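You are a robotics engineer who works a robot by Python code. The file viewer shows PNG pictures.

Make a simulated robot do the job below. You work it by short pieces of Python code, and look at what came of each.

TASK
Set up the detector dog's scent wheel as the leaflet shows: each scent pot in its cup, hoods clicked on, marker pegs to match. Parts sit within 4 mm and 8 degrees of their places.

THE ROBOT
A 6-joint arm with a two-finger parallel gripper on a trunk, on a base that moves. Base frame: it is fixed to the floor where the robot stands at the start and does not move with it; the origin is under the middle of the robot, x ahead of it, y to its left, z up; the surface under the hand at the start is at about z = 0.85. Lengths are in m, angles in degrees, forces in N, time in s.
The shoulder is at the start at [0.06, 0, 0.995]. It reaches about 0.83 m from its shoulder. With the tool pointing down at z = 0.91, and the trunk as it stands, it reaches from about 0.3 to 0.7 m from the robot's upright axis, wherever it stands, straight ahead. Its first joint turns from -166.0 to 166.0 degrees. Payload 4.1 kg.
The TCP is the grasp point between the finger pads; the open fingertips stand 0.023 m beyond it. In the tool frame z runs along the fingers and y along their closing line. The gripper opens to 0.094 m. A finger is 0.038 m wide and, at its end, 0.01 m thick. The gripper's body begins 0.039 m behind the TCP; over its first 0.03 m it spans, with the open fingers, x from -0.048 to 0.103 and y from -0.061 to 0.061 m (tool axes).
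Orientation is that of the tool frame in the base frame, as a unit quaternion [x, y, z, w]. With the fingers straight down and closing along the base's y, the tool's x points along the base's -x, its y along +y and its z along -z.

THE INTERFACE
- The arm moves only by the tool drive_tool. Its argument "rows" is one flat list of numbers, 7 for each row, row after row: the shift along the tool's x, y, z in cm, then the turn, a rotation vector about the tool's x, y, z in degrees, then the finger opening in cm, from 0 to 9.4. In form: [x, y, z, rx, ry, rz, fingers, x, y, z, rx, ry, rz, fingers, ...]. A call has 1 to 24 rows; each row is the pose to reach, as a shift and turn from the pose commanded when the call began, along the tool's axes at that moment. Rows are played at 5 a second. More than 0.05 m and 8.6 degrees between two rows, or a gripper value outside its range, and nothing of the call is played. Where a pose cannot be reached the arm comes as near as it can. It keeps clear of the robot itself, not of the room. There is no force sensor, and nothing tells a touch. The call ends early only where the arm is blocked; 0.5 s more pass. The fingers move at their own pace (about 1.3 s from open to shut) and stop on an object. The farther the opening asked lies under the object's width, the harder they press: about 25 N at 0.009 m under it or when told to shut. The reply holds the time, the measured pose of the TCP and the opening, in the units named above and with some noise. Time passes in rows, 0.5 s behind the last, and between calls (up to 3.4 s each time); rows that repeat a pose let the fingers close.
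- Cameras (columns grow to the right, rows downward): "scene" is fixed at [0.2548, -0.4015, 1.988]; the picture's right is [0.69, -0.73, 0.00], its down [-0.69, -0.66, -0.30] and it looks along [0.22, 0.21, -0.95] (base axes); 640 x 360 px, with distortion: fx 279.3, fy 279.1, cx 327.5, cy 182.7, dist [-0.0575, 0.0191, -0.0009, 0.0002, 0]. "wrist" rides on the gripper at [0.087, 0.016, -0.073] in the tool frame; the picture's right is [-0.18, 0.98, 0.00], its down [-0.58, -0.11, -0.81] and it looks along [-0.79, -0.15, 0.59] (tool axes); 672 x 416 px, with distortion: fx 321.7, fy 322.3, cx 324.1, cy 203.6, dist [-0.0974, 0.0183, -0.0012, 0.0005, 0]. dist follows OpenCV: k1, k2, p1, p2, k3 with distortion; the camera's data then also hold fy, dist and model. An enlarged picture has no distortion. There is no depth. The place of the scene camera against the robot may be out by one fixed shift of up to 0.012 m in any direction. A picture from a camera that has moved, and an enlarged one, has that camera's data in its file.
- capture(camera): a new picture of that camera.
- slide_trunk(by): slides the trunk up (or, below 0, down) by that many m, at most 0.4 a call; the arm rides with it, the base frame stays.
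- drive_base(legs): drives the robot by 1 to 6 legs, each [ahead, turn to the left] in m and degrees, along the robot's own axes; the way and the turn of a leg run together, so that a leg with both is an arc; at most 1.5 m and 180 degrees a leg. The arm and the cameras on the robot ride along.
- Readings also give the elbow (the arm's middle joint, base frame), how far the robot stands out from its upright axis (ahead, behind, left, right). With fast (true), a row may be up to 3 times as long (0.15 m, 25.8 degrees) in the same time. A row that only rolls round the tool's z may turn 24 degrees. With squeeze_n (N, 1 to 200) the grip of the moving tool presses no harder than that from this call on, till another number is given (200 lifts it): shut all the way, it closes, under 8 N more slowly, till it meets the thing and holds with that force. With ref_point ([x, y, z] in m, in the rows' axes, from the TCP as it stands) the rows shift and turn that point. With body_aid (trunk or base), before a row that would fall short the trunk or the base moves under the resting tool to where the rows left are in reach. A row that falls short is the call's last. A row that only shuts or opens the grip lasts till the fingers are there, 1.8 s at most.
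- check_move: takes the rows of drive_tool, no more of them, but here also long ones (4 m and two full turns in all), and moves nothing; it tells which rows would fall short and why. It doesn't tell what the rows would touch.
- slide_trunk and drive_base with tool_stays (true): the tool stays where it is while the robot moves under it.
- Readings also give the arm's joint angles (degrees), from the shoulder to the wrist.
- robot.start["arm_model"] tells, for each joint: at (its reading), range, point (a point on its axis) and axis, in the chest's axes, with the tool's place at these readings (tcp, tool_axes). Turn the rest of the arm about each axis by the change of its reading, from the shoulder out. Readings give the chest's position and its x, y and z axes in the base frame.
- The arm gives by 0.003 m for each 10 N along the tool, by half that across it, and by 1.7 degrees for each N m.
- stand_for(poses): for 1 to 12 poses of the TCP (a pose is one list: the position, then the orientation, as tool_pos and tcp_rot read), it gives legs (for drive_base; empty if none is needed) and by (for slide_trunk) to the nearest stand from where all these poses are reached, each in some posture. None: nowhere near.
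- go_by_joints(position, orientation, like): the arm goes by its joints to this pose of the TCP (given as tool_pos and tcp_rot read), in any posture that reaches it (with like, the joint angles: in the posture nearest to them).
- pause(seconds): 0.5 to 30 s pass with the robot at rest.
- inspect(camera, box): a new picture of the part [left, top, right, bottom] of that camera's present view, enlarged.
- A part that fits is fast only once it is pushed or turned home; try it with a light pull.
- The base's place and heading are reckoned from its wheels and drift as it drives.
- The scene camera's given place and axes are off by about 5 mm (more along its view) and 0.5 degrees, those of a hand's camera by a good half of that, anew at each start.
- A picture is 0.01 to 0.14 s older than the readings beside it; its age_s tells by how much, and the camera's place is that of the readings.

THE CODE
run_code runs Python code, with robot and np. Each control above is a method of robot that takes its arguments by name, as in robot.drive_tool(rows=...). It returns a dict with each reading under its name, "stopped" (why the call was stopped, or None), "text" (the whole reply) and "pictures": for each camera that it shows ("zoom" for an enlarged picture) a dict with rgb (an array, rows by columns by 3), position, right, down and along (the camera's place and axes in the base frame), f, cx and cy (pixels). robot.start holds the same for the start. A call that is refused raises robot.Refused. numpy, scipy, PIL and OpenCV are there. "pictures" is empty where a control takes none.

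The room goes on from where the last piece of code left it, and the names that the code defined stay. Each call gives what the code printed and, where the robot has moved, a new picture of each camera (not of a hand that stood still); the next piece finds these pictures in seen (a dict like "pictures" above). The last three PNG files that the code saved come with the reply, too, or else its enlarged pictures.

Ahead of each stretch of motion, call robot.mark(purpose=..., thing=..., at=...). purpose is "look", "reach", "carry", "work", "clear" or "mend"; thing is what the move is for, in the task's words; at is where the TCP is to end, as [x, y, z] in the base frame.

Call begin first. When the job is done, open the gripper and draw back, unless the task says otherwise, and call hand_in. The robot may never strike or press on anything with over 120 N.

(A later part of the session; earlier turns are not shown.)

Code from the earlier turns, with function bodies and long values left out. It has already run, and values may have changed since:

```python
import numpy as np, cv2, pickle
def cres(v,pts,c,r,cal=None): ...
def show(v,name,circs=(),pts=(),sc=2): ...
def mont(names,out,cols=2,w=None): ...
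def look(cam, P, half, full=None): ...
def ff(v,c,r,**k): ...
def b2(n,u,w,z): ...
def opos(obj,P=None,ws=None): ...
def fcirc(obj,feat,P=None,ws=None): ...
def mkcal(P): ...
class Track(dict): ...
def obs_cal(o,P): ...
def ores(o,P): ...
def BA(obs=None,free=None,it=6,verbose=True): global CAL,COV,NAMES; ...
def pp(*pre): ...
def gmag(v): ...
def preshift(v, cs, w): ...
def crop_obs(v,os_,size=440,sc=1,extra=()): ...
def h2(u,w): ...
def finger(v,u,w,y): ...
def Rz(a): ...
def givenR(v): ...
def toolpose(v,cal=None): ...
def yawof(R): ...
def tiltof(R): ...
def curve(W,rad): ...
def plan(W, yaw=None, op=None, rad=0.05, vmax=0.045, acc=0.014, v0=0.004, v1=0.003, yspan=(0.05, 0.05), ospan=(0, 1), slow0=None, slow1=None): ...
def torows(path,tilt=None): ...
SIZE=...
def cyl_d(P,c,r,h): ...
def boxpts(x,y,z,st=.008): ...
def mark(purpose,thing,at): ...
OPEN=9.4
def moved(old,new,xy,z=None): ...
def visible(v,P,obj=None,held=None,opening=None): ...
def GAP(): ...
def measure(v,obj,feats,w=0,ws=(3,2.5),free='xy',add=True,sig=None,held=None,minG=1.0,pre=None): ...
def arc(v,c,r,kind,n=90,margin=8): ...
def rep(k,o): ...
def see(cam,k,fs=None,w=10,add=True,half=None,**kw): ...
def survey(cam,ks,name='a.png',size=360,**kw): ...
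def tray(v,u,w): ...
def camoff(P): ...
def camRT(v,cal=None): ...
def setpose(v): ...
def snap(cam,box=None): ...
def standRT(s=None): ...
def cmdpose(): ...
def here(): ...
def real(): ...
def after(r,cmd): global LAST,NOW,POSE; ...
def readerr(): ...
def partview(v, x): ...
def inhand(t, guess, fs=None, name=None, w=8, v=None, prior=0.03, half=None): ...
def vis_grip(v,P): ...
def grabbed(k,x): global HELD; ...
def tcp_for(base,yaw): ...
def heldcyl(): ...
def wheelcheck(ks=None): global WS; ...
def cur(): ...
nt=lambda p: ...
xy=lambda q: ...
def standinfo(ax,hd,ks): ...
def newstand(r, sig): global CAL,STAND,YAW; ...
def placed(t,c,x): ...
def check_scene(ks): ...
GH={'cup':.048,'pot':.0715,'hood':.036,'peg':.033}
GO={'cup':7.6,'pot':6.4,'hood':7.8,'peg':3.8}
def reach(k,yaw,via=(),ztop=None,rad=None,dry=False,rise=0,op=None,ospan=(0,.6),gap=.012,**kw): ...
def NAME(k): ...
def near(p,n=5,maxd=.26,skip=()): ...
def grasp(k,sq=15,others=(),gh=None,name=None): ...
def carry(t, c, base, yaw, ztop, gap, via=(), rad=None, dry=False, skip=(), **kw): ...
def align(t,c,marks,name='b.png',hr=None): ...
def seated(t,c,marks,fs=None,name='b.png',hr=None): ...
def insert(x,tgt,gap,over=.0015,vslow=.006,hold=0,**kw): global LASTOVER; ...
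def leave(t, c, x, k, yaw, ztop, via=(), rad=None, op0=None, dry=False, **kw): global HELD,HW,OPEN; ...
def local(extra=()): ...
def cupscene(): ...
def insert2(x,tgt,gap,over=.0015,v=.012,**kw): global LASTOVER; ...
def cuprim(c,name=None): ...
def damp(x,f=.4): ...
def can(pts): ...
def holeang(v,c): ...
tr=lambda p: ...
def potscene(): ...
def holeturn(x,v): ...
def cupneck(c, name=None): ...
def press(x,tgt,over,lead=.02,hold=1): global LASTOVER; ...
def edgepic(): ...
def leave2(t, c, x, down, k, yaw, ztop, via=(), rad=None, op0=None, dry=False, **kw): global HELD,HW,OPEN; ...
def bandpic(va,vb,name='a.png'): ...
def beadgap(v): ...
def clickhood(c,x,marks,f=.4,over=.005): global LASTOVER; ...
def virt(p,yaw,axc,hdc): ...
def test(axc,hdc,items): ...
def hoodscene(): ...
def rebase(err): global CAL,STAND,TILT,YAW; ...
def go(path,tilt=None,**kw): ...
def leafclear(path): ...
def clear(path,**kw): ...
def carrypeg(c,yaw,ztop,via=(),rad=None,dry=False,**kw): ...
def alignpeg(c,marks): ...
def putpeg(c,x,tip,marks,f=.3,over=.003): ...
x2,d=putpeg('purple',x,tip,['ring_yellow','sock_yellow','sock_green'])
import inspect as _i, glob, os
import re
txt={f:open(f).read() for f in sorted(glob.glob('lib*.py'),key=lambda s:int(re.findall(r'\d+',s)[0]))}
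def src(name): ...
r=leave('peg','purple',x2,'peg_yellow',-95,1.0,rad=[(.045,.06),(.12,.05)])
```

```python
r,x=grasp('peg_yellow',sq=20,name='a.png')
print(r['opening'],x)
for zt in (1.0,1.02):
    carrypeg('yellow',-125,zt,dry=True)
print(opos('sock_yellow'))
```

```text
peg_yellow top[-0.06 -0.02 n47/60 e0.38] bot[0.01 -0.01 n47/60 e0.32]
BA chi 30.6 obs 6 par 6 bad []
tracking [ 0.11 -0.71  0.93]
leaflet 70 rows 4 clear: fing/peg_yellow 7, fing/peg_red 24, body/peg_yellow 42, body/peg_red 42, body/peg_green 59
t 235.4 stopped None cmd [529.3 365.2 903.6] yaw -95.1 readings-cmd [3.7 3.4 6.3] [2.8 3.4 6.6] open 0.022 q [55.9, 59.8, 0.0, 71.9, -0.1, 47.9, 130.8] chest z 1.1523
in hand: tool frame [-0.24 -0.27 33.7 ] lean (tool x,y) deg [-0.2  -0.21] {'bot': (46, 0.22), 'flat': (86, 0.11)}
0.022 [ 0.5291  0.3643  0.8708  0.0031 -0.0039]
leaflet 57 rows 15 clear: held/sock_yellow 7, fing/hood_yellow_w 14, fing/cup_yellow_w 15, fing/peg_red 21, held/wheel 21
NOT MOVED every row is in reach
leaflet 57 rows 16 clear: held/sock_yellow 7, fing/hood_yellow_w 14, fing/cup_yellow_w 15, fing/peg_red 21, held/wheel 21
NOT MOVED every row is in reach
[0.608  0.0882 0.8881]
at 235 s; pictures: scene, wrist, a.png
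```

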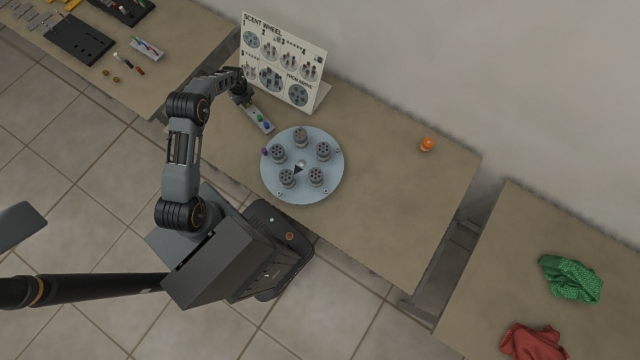

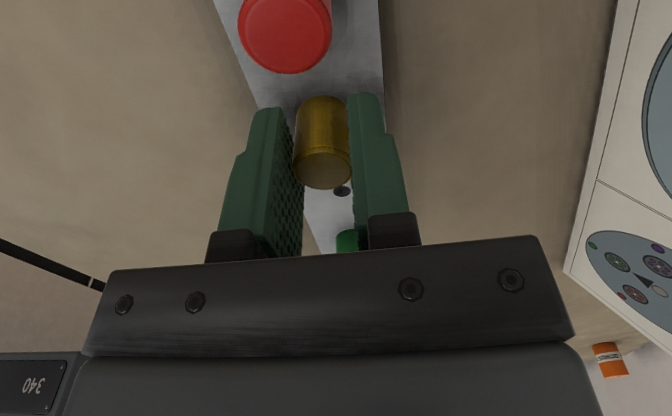

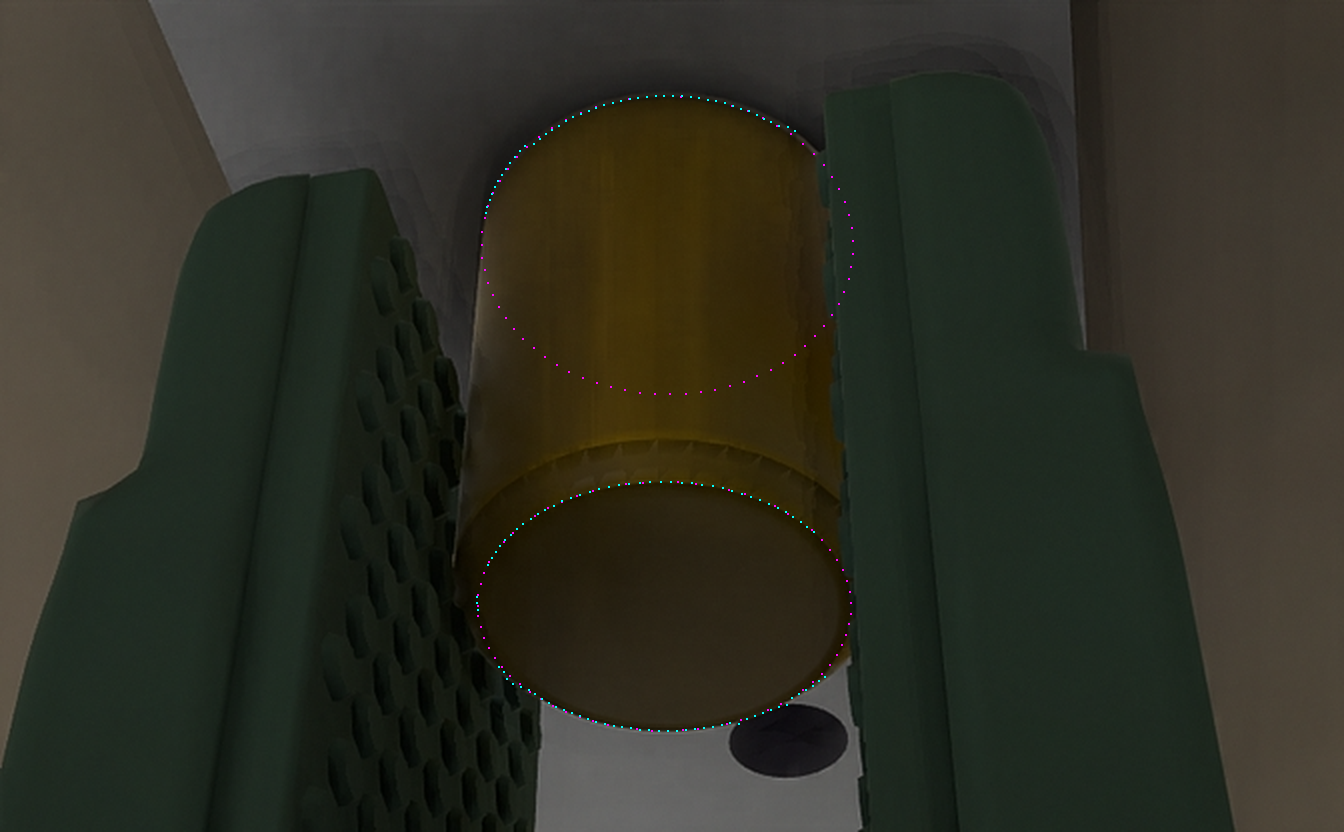

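```python
r=carrypeg('yellow',-125,1.0)
x,tip=alignpeg('yellow',['sock_blue','ring_yellow','ring_blue','ring_purple'])
```

```text
leaflet 57 rows 15 clear: held/sock_yellow 7, fing/hood_yellow_w 14, fing/cup_yellow_w 15, fing/peg_red 21, held/wheel 21
t 238.8 stopped None cmd [608.3  88.3 956.8] yaw -125.0 readings-cmd [5.8 3.4 5.5] [6.1 4.6 6.7] open 0.022 q [86.0, 49.8, 0.0, 81.1, 0.0, 49.0, 130.4] chest z 1.1523
wheel turn deg [('green', 0.04), ('blue', -0.03), ('red', -0.01)]
sock_yellow top_in[0.08 0.81 n77/78 e0.27] top_out[0.09 0.82 n58/67 e0.37] low_out[-0.06 0.87 n32/60 e0.49]
sock_blue top_in[0.13 0.98 n110/120 e0.20] top_out[0.13 0.98 n118/120 e0.26] low_out[0.10 0.95 n50/60 e0.24]
BA chi 145.4 obs 33 par 34 bad []
BA chi 29.2 obs 6 par 6 bad []
po101.0 -0.22(0.16); po101.1 -0.60(0.05); po101.2 -0.03(0.17); po101.3 -0.67(0.59); po101.4 -1.53(0.96); po101.5 0.15(0.30); st6.0 78.59(0.00); st6.1 -24.24(0.00); st6.2 1605.73(0.00); st6.3 164.07(0.00)
in hand: tool frame [-0.27 -0.16 33.65] lean (tool x,y) deg [-0.07 -0.4 ] {'bot': (40, 0.2), 'flat': (80, 0.09)}
sock_yellow top_out[0.02 0.03 n58/70 e0.31] top_in[0.01 0.01 n70/78 e0.16] low_out[-0.27 0.06 n33/60 e0.47]
pin tip - socket [ 0.04 -0.99  8.93] lean [-0.21 -0.46] tracking [-0.1  -0.66 -0.09]
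at 239 s; pictures: scene, wrist, a.png, b.png
```

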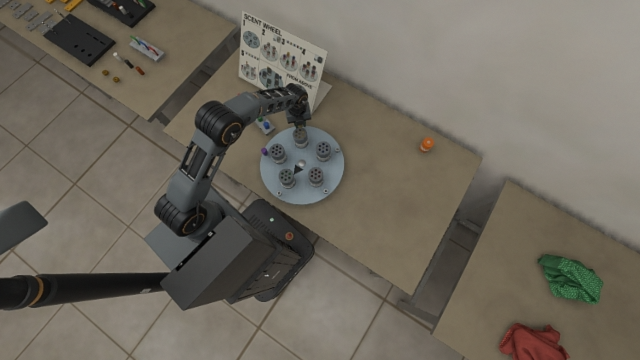

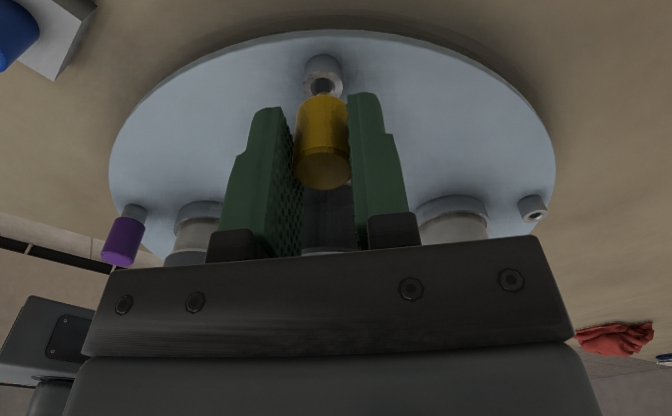

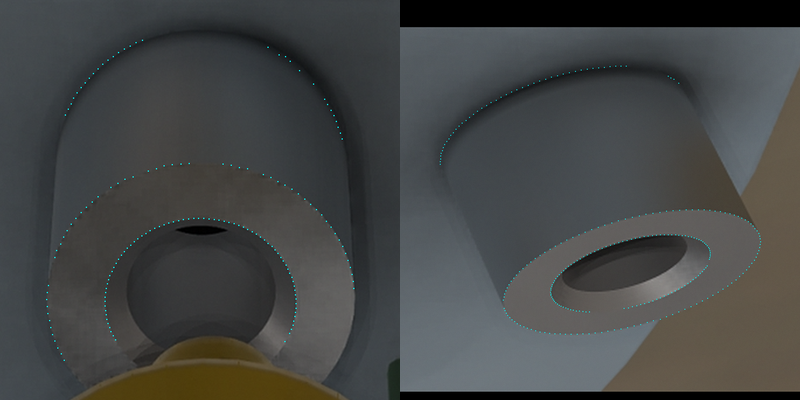

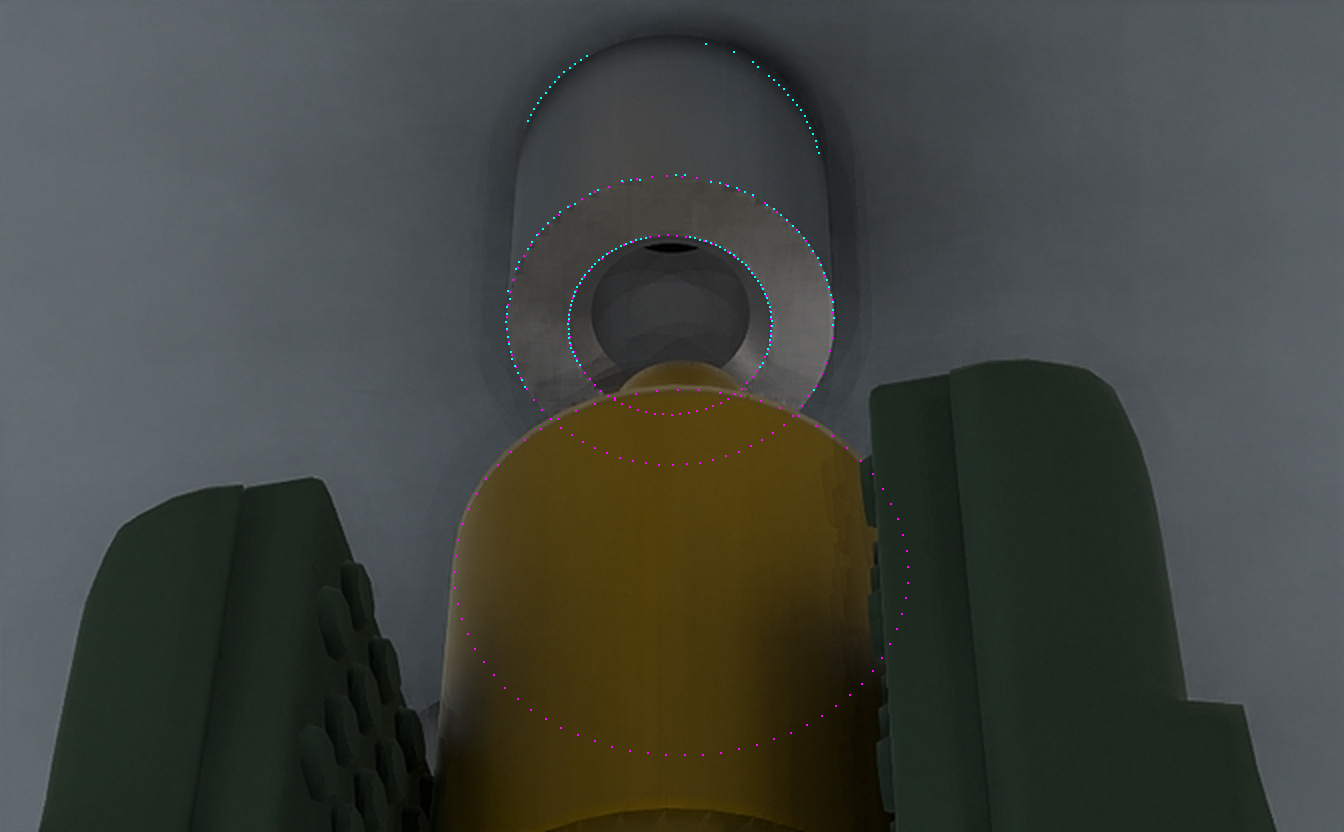

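```python
x2,d=putpeg('yellow',x,tip,['sock_blue'])
wheelcheck()
```

```text
insert by [ -0.07   0.79 -20.93] lean [-0.21 -0.46]
t 240.1 stopped None cmd [608.2  88.9 932.8] yaw -125.0 readings-cmd [6.1 3.4 9. ] [6.  3.2 9.2] open 0.022 q [86.0, 52.2, 0.0, 80.6, 0.0, 46.9, 130.5] chest z 1.1525
sock_yellow low_out[-0.05 -0.04 n31/52 e0.45]
sock_blue top_in[-0.03 1.00 n65/66 e0.14] top_out[-0.05 1.01 n64/64 e0.20] low_out[-0.02 0.91 n48/60 e0.27]
BA chi 9.1 obs 4 par 6 bad []
po102.0 0.02(0.32); po102.1 -0.28(0.10); po102.2 3.01(0.42); po102.3 -2.50(1.51); po102.4 -0.92(1.89); po102.5 -0.06(0.82)
in hand: tool frame [-0.23 -0.34 33.69] lean (tool x,y) deg [-0.2  -0.06] {'bot': (42, 0.23), 'flat': (86, 0.09)}
part - place [-0.09  0.12 14.15] lean [-0.01 -0.22]
wheel turn deg [('green', 0.05), ('blue', -0.03), ('red', -0.01)]
at 240 s; pictures: scene, wrist, b.png
```

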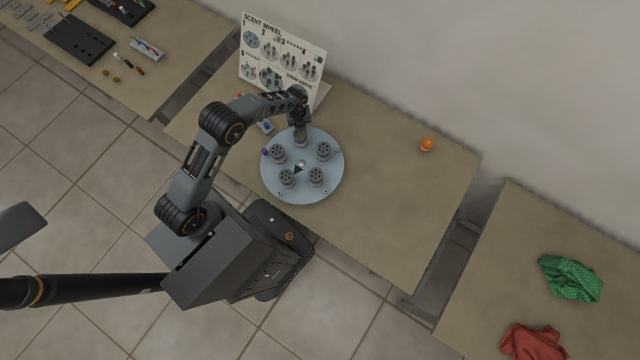

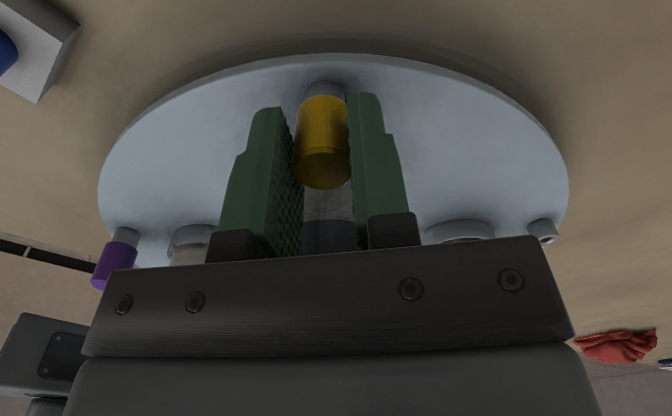

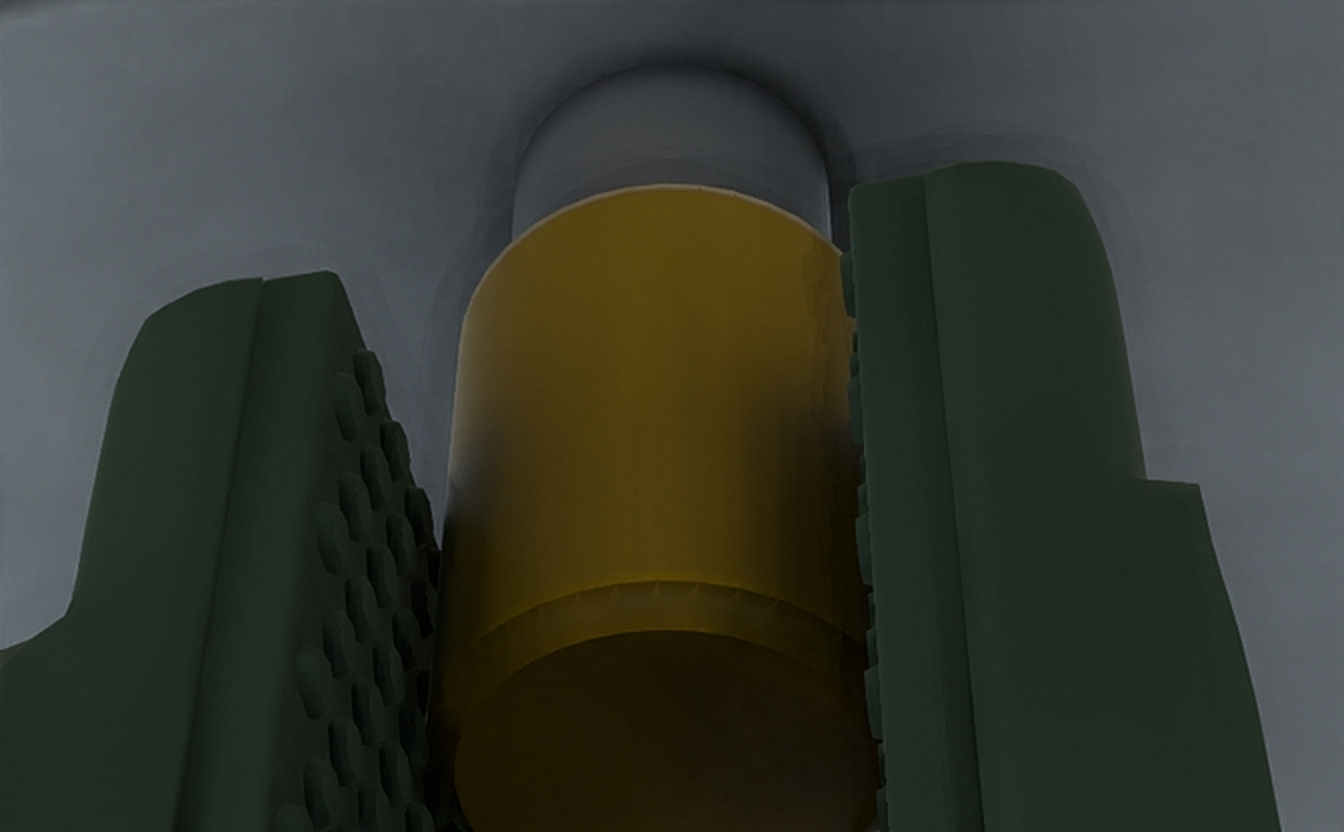

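```python
for yw in (-60,-70,-80):
  for zt in (1.0,1.02):
    print(yw,zt); leave('peg','yellow',x2,'peg_green',yw,zt,rad=[(.045,.06),(.10,.05)],dry=True)
```

```text
-60 1.0
leaflet 50 rows 16 clear: fing/peg_yellow_w 7, body/hood_yellow_w 9, fing/peg_green 13, fing/sock_yellow 15, fing/peg_blue 15
NOT MOVED every row is in reach
-60 1.02
leaflet 51 rows 16 clear: fing/peg_yellow_w 7, body/hood_yellow_w 9, fing/peg_green 13, fing/sock_yellow 15, fing/peg_blue 15
NOT MOVED every row is in reach
-70 1.0
leaflet 50 rows 15 clear: fing/peg_yellow_w 7, body/hood_yellow_w 9, fing/peg_green 13, fing/sock_yellow 15, fing/hood_yellow_w 15
NOT MOVED every row is in reach
-70 1.02
leaflet 51 rows 15 clear: fing/peg_yellow_w 7, body/hood_yellow_w 9, fing/peg_green 13, fing/sock_yellow 15, fing/hood_yellow_w 15
NOT MOVED every row is in reach
-80 1.0
leaflet 51 rows 14 clear: fing/peg_yellow_w 7, body/hood_yellow_w 9, fing/peg_green 13, fing/sock_yellow 15, fing/hood_yellow_w 15
NOT MOVED every row is in reach
-80 1.02
leaflet 50 rows 15 clear: fing/peg_yellow_w 7, body/hood_yellow_w 9, fing/peg_green 13, fing/sock_yellow 15, fing/hood_yellow_w 15
NOT MOVED every row is in reach
at 240 s; pictures: scene, wrist
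```

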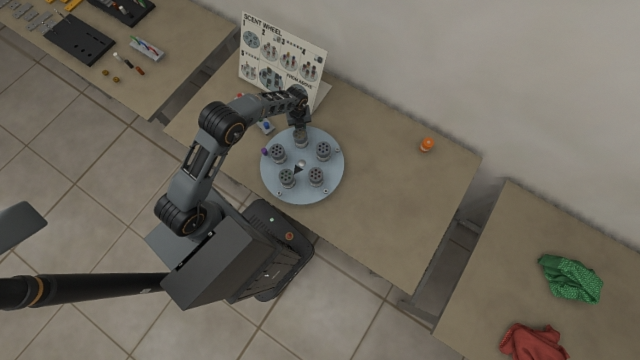

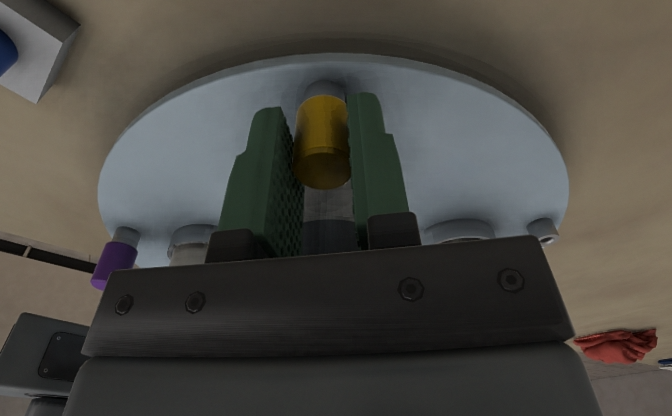

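```python
r=leave('peg','yellow',x2,'peg_green',-70,1.0,rad=[(.045,.06),(.10,.05)])
survey('wrist',['peg_green','peg_red','peg_blue'],w=30,name='a.png'); local(['st'])
print(opos('peg_green'),here()[0])
```

```text
leaflet 50 rows 15 clear: fing/peg_yellow_w 7, body/hood_yellow_w 9, fing/peg_green 13, fing/sock_yellow 15, fing/hood_yellow_w 15
t 241.1 stopped None cmd [608.2  88.9 932.8] yaw -125.0 readings-cmd [6.6 3.5 6.4] [6.  3.3 4.5] open 0.0376 q [86.0, 52.5, 0.0, 80.7, 0.0, 46.6, 130.5] chest z 1.1523
t 244.6 stopped None cmd [520.6 265.  934.5] yaw -70.0 readings-cmd [2.3 2.7 7.3] [4.2 3.  6.3] open 0.0376 q [64.6, 47.0, 0.0, 91.2, 0.3, 41.8, 96.9] chest z 1.1523
peg_green top[0.63 0.83 n57/60 e0.44] bot[0.65 0.59 n53/60 e0.38]
peg_blue top[0.61 0.17 n28/37 e0.42] bot[0.83 0.72 n39/50 e0.33]
BA chi 210.2 obs 41 par 46 bad []
[0.5206 0.265  0.8705] [0.5206 0.2648 0.9346]
at 245 s; pictures: scene, wrist, a.png
```

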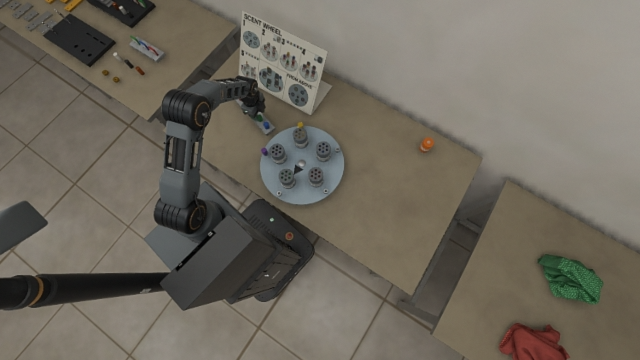

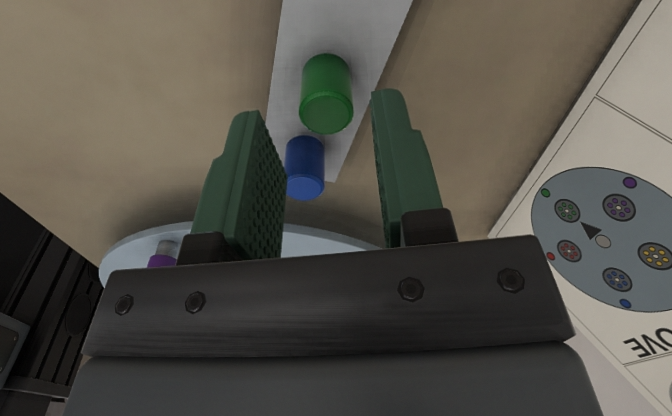

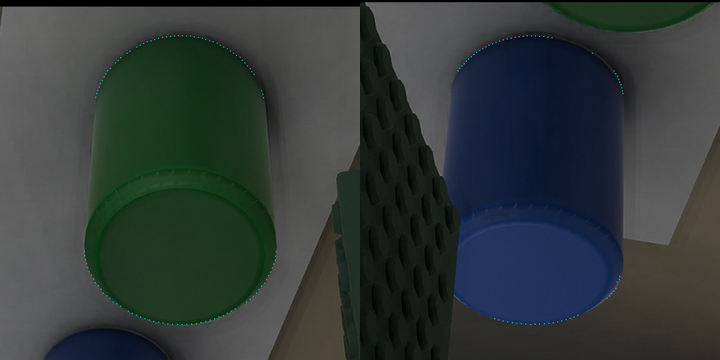

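```python
r,x=grasp('peg_green',sq=20,name='a.png')
print(r['opening'],x)
carrypeg('green',10,1.035,dry=True)
carrypeg('green',10,1.0,via=[np.array([.385,.13,1.0])],dry=True)
carrypeg('green',0,1.0,via=[np.array([.385,.13,1.0])],dry=True)
carrypeg('green',0,1.01,via=[np.array([.39,.13,1.01])],dry=True)
print(opos('sock_green'))
```

```text
peg_green top[-0.04 0.17 n57/60 e0.45] bot[-0.07 -0.08 n54/60 e0.44]
BA chi 65.6 obs 6 par 6 bad [('peg_blue', 'top', 'w', 104, np.float64(3.4))]
tracking [-0.6  -0.57  0.08]
leaflet 118 rows 4 clear: fing/peg_green 7, fing/peg_blue 15, body/peg_green 43, body/peg_blue 43, body/peg_red 48
t 246.5 stopped None cmd [521.2 265.6 904.5] yaw -70.0 readings-cmd [4.7 4.2 7.4] [4.1 3.4 5.8] open 0.0216 q [64.6, 51.1, 0.0, 89.8, 0.3, 39.1, 96.9] chest z 1.1523
in hand: tool frame [-0.45 -0.54 34.42] lean (tool x,y) deg [-0.1   0.68] {'bot': (46, 0.25), 'flat': (83, 0.1)}
0.0216 [ 0.5203  0.2644  0.8701 -0.0024  0.0118]
leaflet 122 rows 19 clear: held/sock_green 7, held/hood_green_w 14, fing/peg_blue 15, fing/hood_green_w 15, fing/cup_green_w 18
NOT MOVED every row is in reach
leaflet 122 rows 18 clear: held/sock_green 7, fing/hood_green_w 9, fing/peg_blue 15, held/hood_green_w 17, fing/cup_green_w 18
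NOT MOVED every row is in reach
leaflet 122 rows 17 clear: held/sock_green 7, fing/hood_green_w 11, fing/peg_blue 15, fing/cup_green_w 15, held/hood_green_w 17
NOT MOVED every row is in reach
leaflet 122 rows 18 clear: held/sock_green 7, fing/hood_green_w 13, fing/peg_blue 15, fing/cup_green_w 15, held/hood_green_w 16
NOT MOVED every row is in reach
[ 0.3389 -0.0575  0.8881]
at 247 s; pictures: scene, wrist, a.png
```

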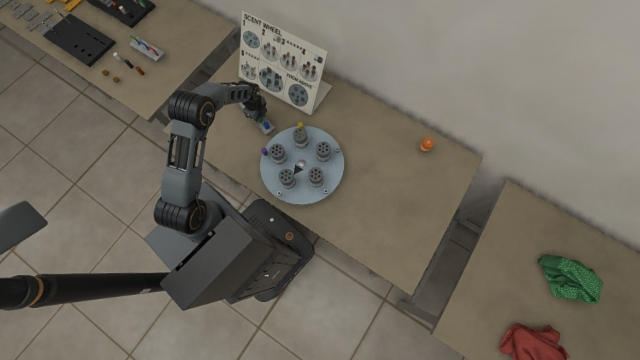

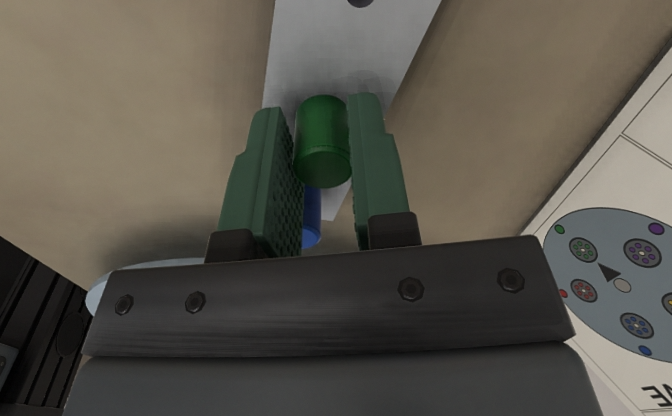

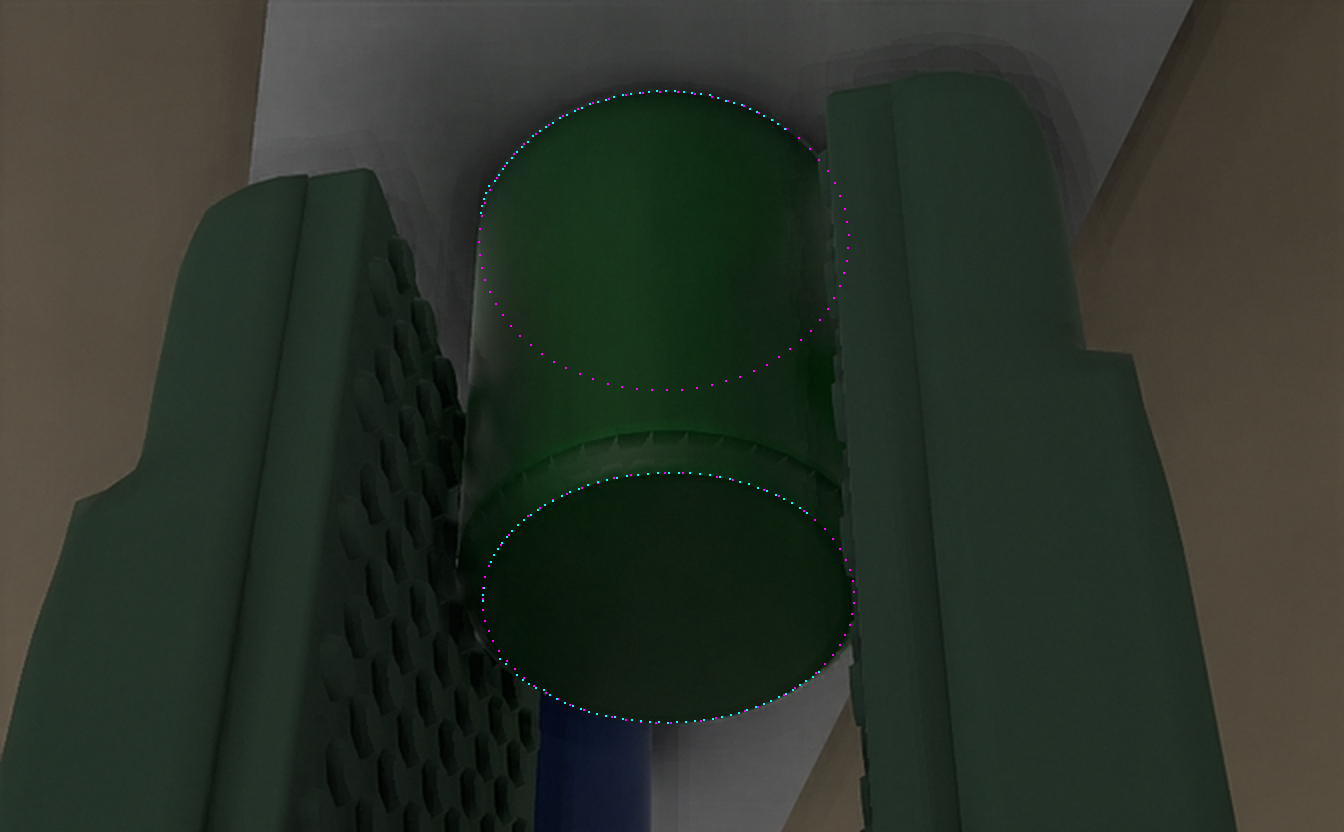

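```python
r=carrypeg('green',10,1.035)
x,tip=alignpeg('green',['sock_red','ring_red','ring_purple'])
```

```text
leaflet 122 rows 19 clear: held/sock_green 7, held/hood_green_w 14, fing/peg_blue 15, fing/hood_green_w 15, fing/cup_green_w 18
t 250.6 stopped None cmd [338.4 -57.  957.5] yaw 10.0 readings-cmd [7.2 2.  5.3] [7.2 0.9 6.4] open 0.0216 q [110.8, 18.4, 0.0, 141.1, 0.0, 20.6, -29.3] chest z 1.1523
wheel turn deg [('blue', -0.04), ('red', -0.01)]
sock_green top_in[-0.60 -0.04 n78/78 e0.23] top_out[-0.57 -0.03 n57/68 e0.29] low_out[-0.55 -0.05 n41/60 e0.11]
ring_purple top_out[-1.22 -0.91 n29/29 e0.20] low_out[-1.16 -0.77 n27/27 e0.17]
BA chi 224.5 obs 48 par 52 bad [('peg_blue', 'top', 'w', 104, np.float64(3.5))]
BA chi 3.9 obs 5 par 6 bad []
po106.0 0.06(0.12); po106.1 -0.08(0.14); po106.2 0.42(0.16); po106.3 0.84(0.87); po106.4 -0.96(0.83); po106.5 0.30(0.38); st6.0 78.46(0.00); st6.1 -24.33(0.00); st6.2 1605.51(0.00); st6.3 164.23(0.00)
in hand: tool frame [-0.8  -0.58 34.75] lean (tool x,y) deg [-0.22  0.58] {'bot': (46, 0.16), 'flat': (68, 0.43)}
sock_green top_out[-0.02 -0.04 n59/69 e0.16] top_in[-0.02 -0.03 n72/78 e0.06] low_out[-0.02 -0.03 n44/60 e0.08]
pin tip - socket [ 0.52 -0.07  9.32] lean [-0.57  0.06] tracking [0.13 0.01 0.51]
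at 251 s; pictures: scene, wrist, a.png, b.png
```

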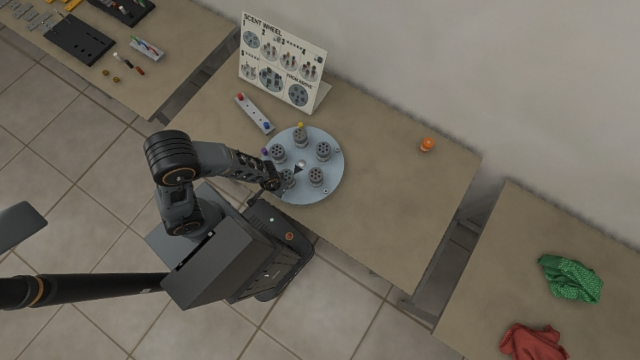

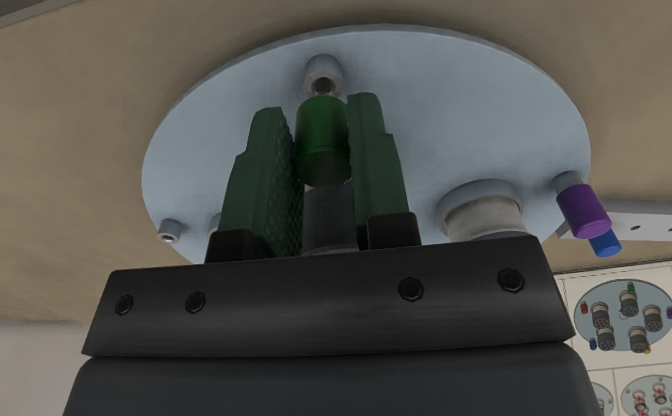

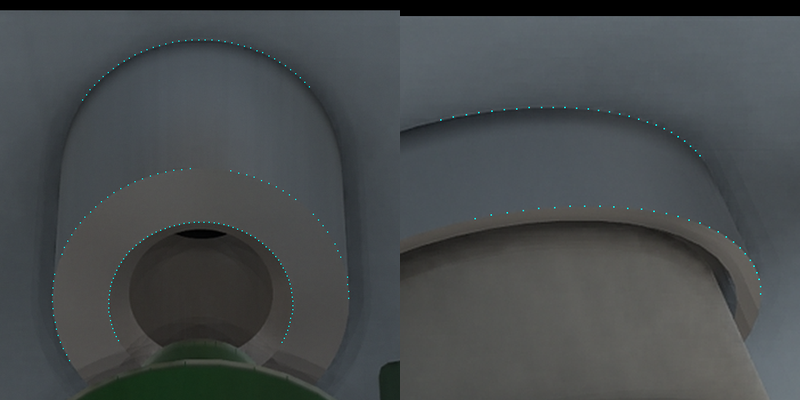

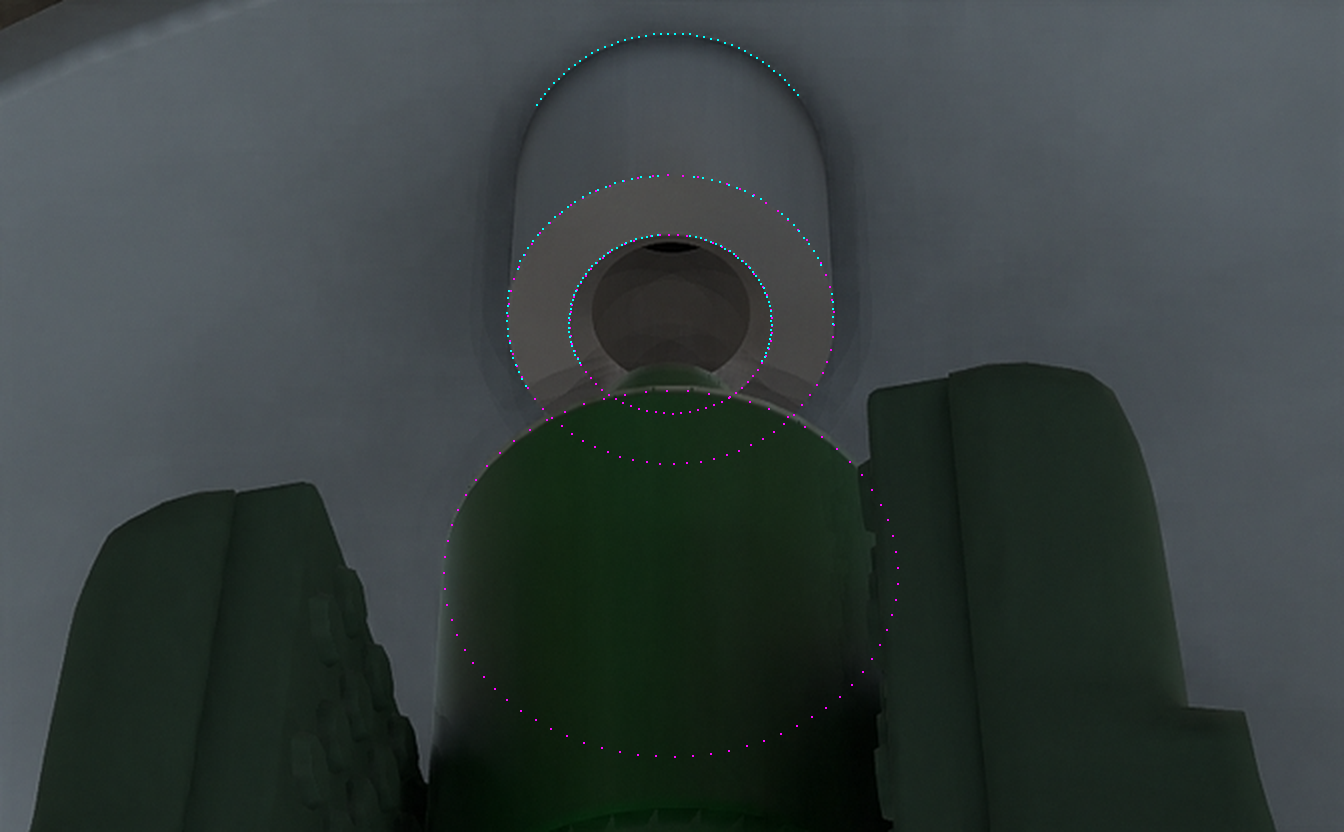

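```python
x2,d=putpeg('green',x,tip,['sock_red','ring_purple'])
wheelcheck()
```

```text
insert by [ -0.48   0.08 -21.32] lean [-0.57  0.06]
t 252.0 stopped None cmd [337.9 -57.  933.3] yaw 10.0 readings-cmd [6.8 1.2 9.4] [ 6.4  0.7 10.2] open 0.0216 q [110.8, 22.8, 0.0, 140.7, 0.1, 16.5, -29.2] chest z 1.1535
sock_green low_out[0.42 -0.22 n30/52 e0.43]
ring_purple top_out[2.18 -0.74 n19/24 e0.41] low_out[2.36 0.99 n14/27 e0.44]
BA chi 36.8 obs 3 par 6 bad [('ring_purple', 'top_out', 'w', 107, np.float64(3.3))]
po107.0 0.25(0.22); po107.1 0.23(0.29); po107.2 2.63(0.49); po107.3 -3.30(1.81); po107.4 -0.23(2.37); po107.5 4.48(1.06)
in hand: tool frame [-0.65 -0.51 34.47] lean (tool x,y) deg [-0.07  0.51] {'bot': (46, 0.22), 'flat': (58, 0.1)}
part - place [-0.    0.4  13.42] lean [-0.7  -0.04]
wheel turn deg [('blue', -0.03), ('red', -0.01)]
at 252 s; pictures: scene, wrist, b.png
```

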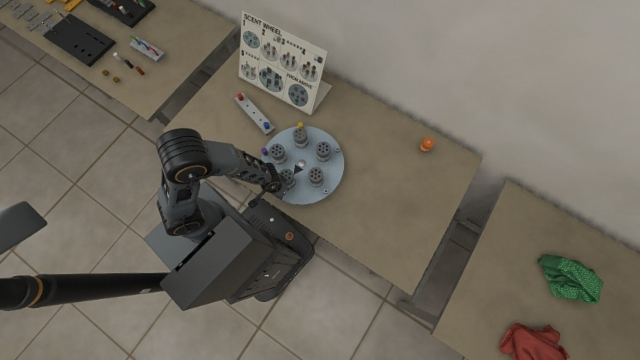

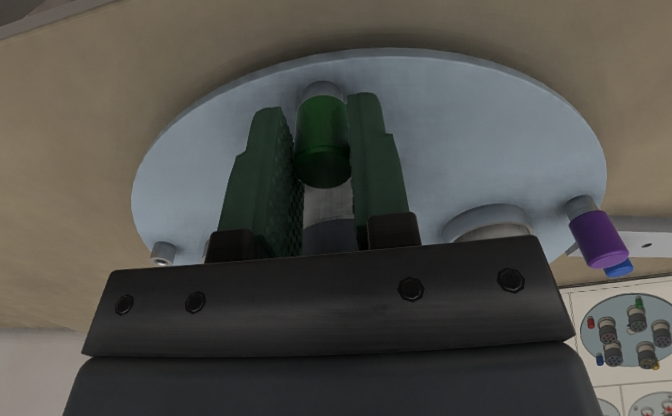

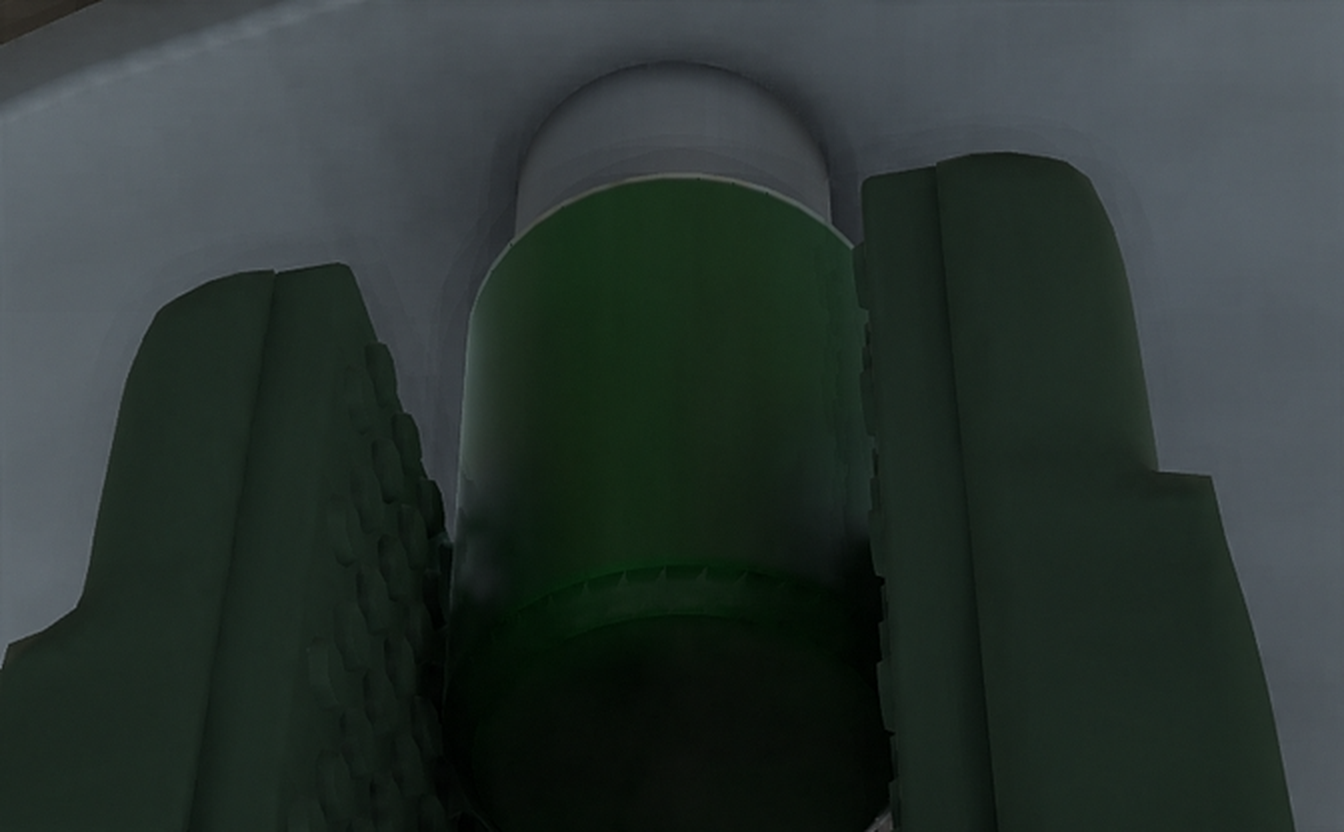

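```python
x2[2]=opos('sock_green')[2]+.014
for yw in (45,):
  for zt in (1.01,1.02,1.035):
    print(yw,zt); leave('peg','green',x2,'peg_red',yw,zt,rad=[(.045,.06),(.14,.06)],dry=True)
```

```text
45 1.01
leaflet 81 rows 18 clear: fing/peg_green_w 7, body/hood_green_w 10, fing/hood_green_w 11, fing/peg_red 13, fing/sock_green 15
NOT MOVED every row is in reach
45 1.02
leaflet 81 rows 19 clear: fing/peg_green_w 7, body/hood_green_w 10, fing/peg_red 13, fing/sock_green 15, fing/hood_green_w 17
NOT MOVED every row is in reach
45 1.035
leaflet 81 rows 20 clear: fing/peg_green_w 7, body/hood_green_w 10, fing/peg_red 13, fing/sock_green 15, fing/hood_green_w 19
NOT MOVED every row is in reach
at 252 s; pictures: scene, wrist
```

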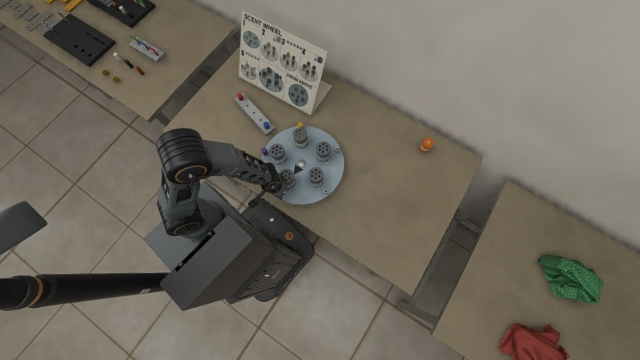

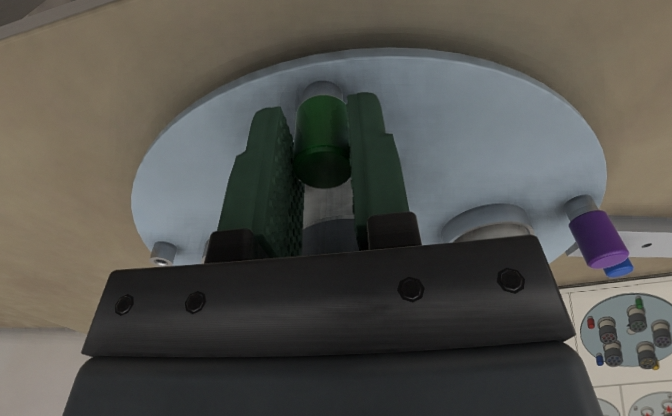

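```python
r=leave('peg','green',x2,'peg_red',45,1.025,rad=[(.045,.06),(.14,.06)])
survey('wrist',['peg_red'],w=30,name='a.png'); local(['st'])
print(opos('peg_red'),here()[0])
```

```text
leaflet 81 rows 19 clear: fing/peg_green_w 7, body/hood_green_w 10, fing/peg_red 13, fing/sock_green 15, fing/hood_green_w 18
t 252.9 stopped None cmd [337.9 -57.  933.3] yaw 10.0 readings-cmd [6.5 1.2 4.7] [7.4 1.8 6.8] open 0.0379 q [110.7, 23.5, 0.0, 140.8, 0.1, 15.8, -29.2] chest z 1.1528
t 257.1 stopped None cmd [533.7 414.3 934.5] yaw 45.0 readings-cmd [2.4 3.2 6.8] [2.2 4.5 6.2] open 0.0379 q [52.2, 63.1, 0.0, 59.2, -0.1, 57.9, -5.8] chest z 1.1529
peg_red top[-0.23 -1.15 n44/60 e0.49] bot[0.28 -0.76 n59/60 e0.32]
BA chi 271.7 obs 53 par 64 bad [('peg_blue', 'top', 'w', 104, np.float64(3.5)), ('ring_purple', 'top_out', 'w', 107, np.float64(3.3))]
[0.5337 0.4143 0.8705] [0.5336 0.4144 0.9347]
at 257 s; pictures: scene, wrist, a.png
```

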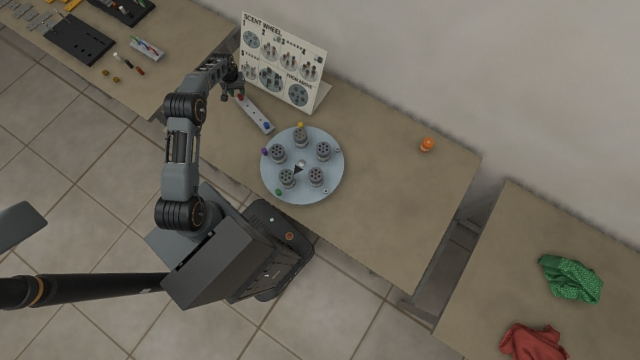

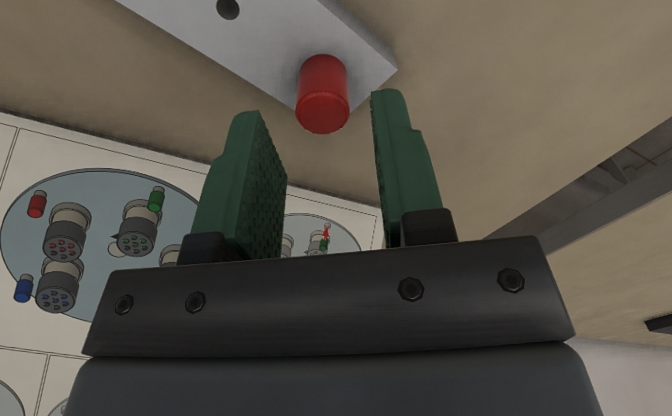

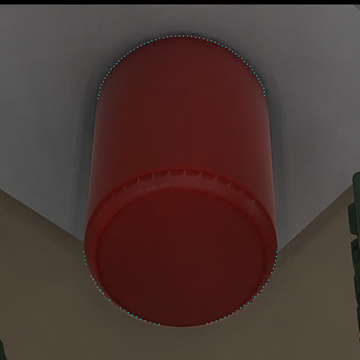

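```python
r,x=grasp('peg_red',sq=20,name='a.png')
print(r['opening'],x)
carrypeg('red',78,1.04,dry=True)
carrypeg('red',78,1.04,dry=True,vmax=.048)
carrypeg('red',78,1.045,dry=True,vmax=.048,rad=[(.105,.14),(.05,.06)])
print(opos('sock_red'))
```

```text
peg_red top[-0.02 -0.02 n53/60 e0.49] bot[0.04 0.03 n59/60 e0.35]
BA chi 17.2 obs 4 par 6 bad []
tracking [-0.77  0.31  1.2 ]
leaflet 65 rows 4 clear: fing/peg_red 7, body/peg_red 42
t 259.3 stopped None cmd [534.5 414.  903.3] yaw 45.0 readings-cmd [2.7 3.4 6.5] [2.3 4.  7.3] open 0.0218 q [52.4, 66.9, 0.0, 57.7, -0.1, 55.5, -6.0] chest z 1.1529
in hand: tool frame [ 0.66 -0.15 33.13] lean (tool x,y) deg [-0.17 -0.5 ] {'bot': (45, 0.22), 'flat': (72, 0.11)}
0.0218 [0.5334 0.4137 0.8714 0.004  0.0082]
leaflet 69 rows 23 clear: held/sock_red 7, held/hood_red_w 11, fing/hood_red_w 13, fing/cup_red_w 15, held/wheel 21
NOT MOVED every row is in reach
leaflet 69 rows 22 clear: held/sock_red 7, held/hood_red_w 11, fing/hood_red_w 13, fing/cup_red_w 15, held/wheel 21
NOT MOVED every row is in reach
leaflet 69 rows 22 clear: held/sock_red 7, fing/hood_red_w 14, fing/cup_red_w 15, held/hood_red_w 17, held/wheel 21
NOT MOVED every row is in reach
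[ 0.4759 -0.1878  0.8881]
at 259 s; pictures: scene, wrist, a.png
```

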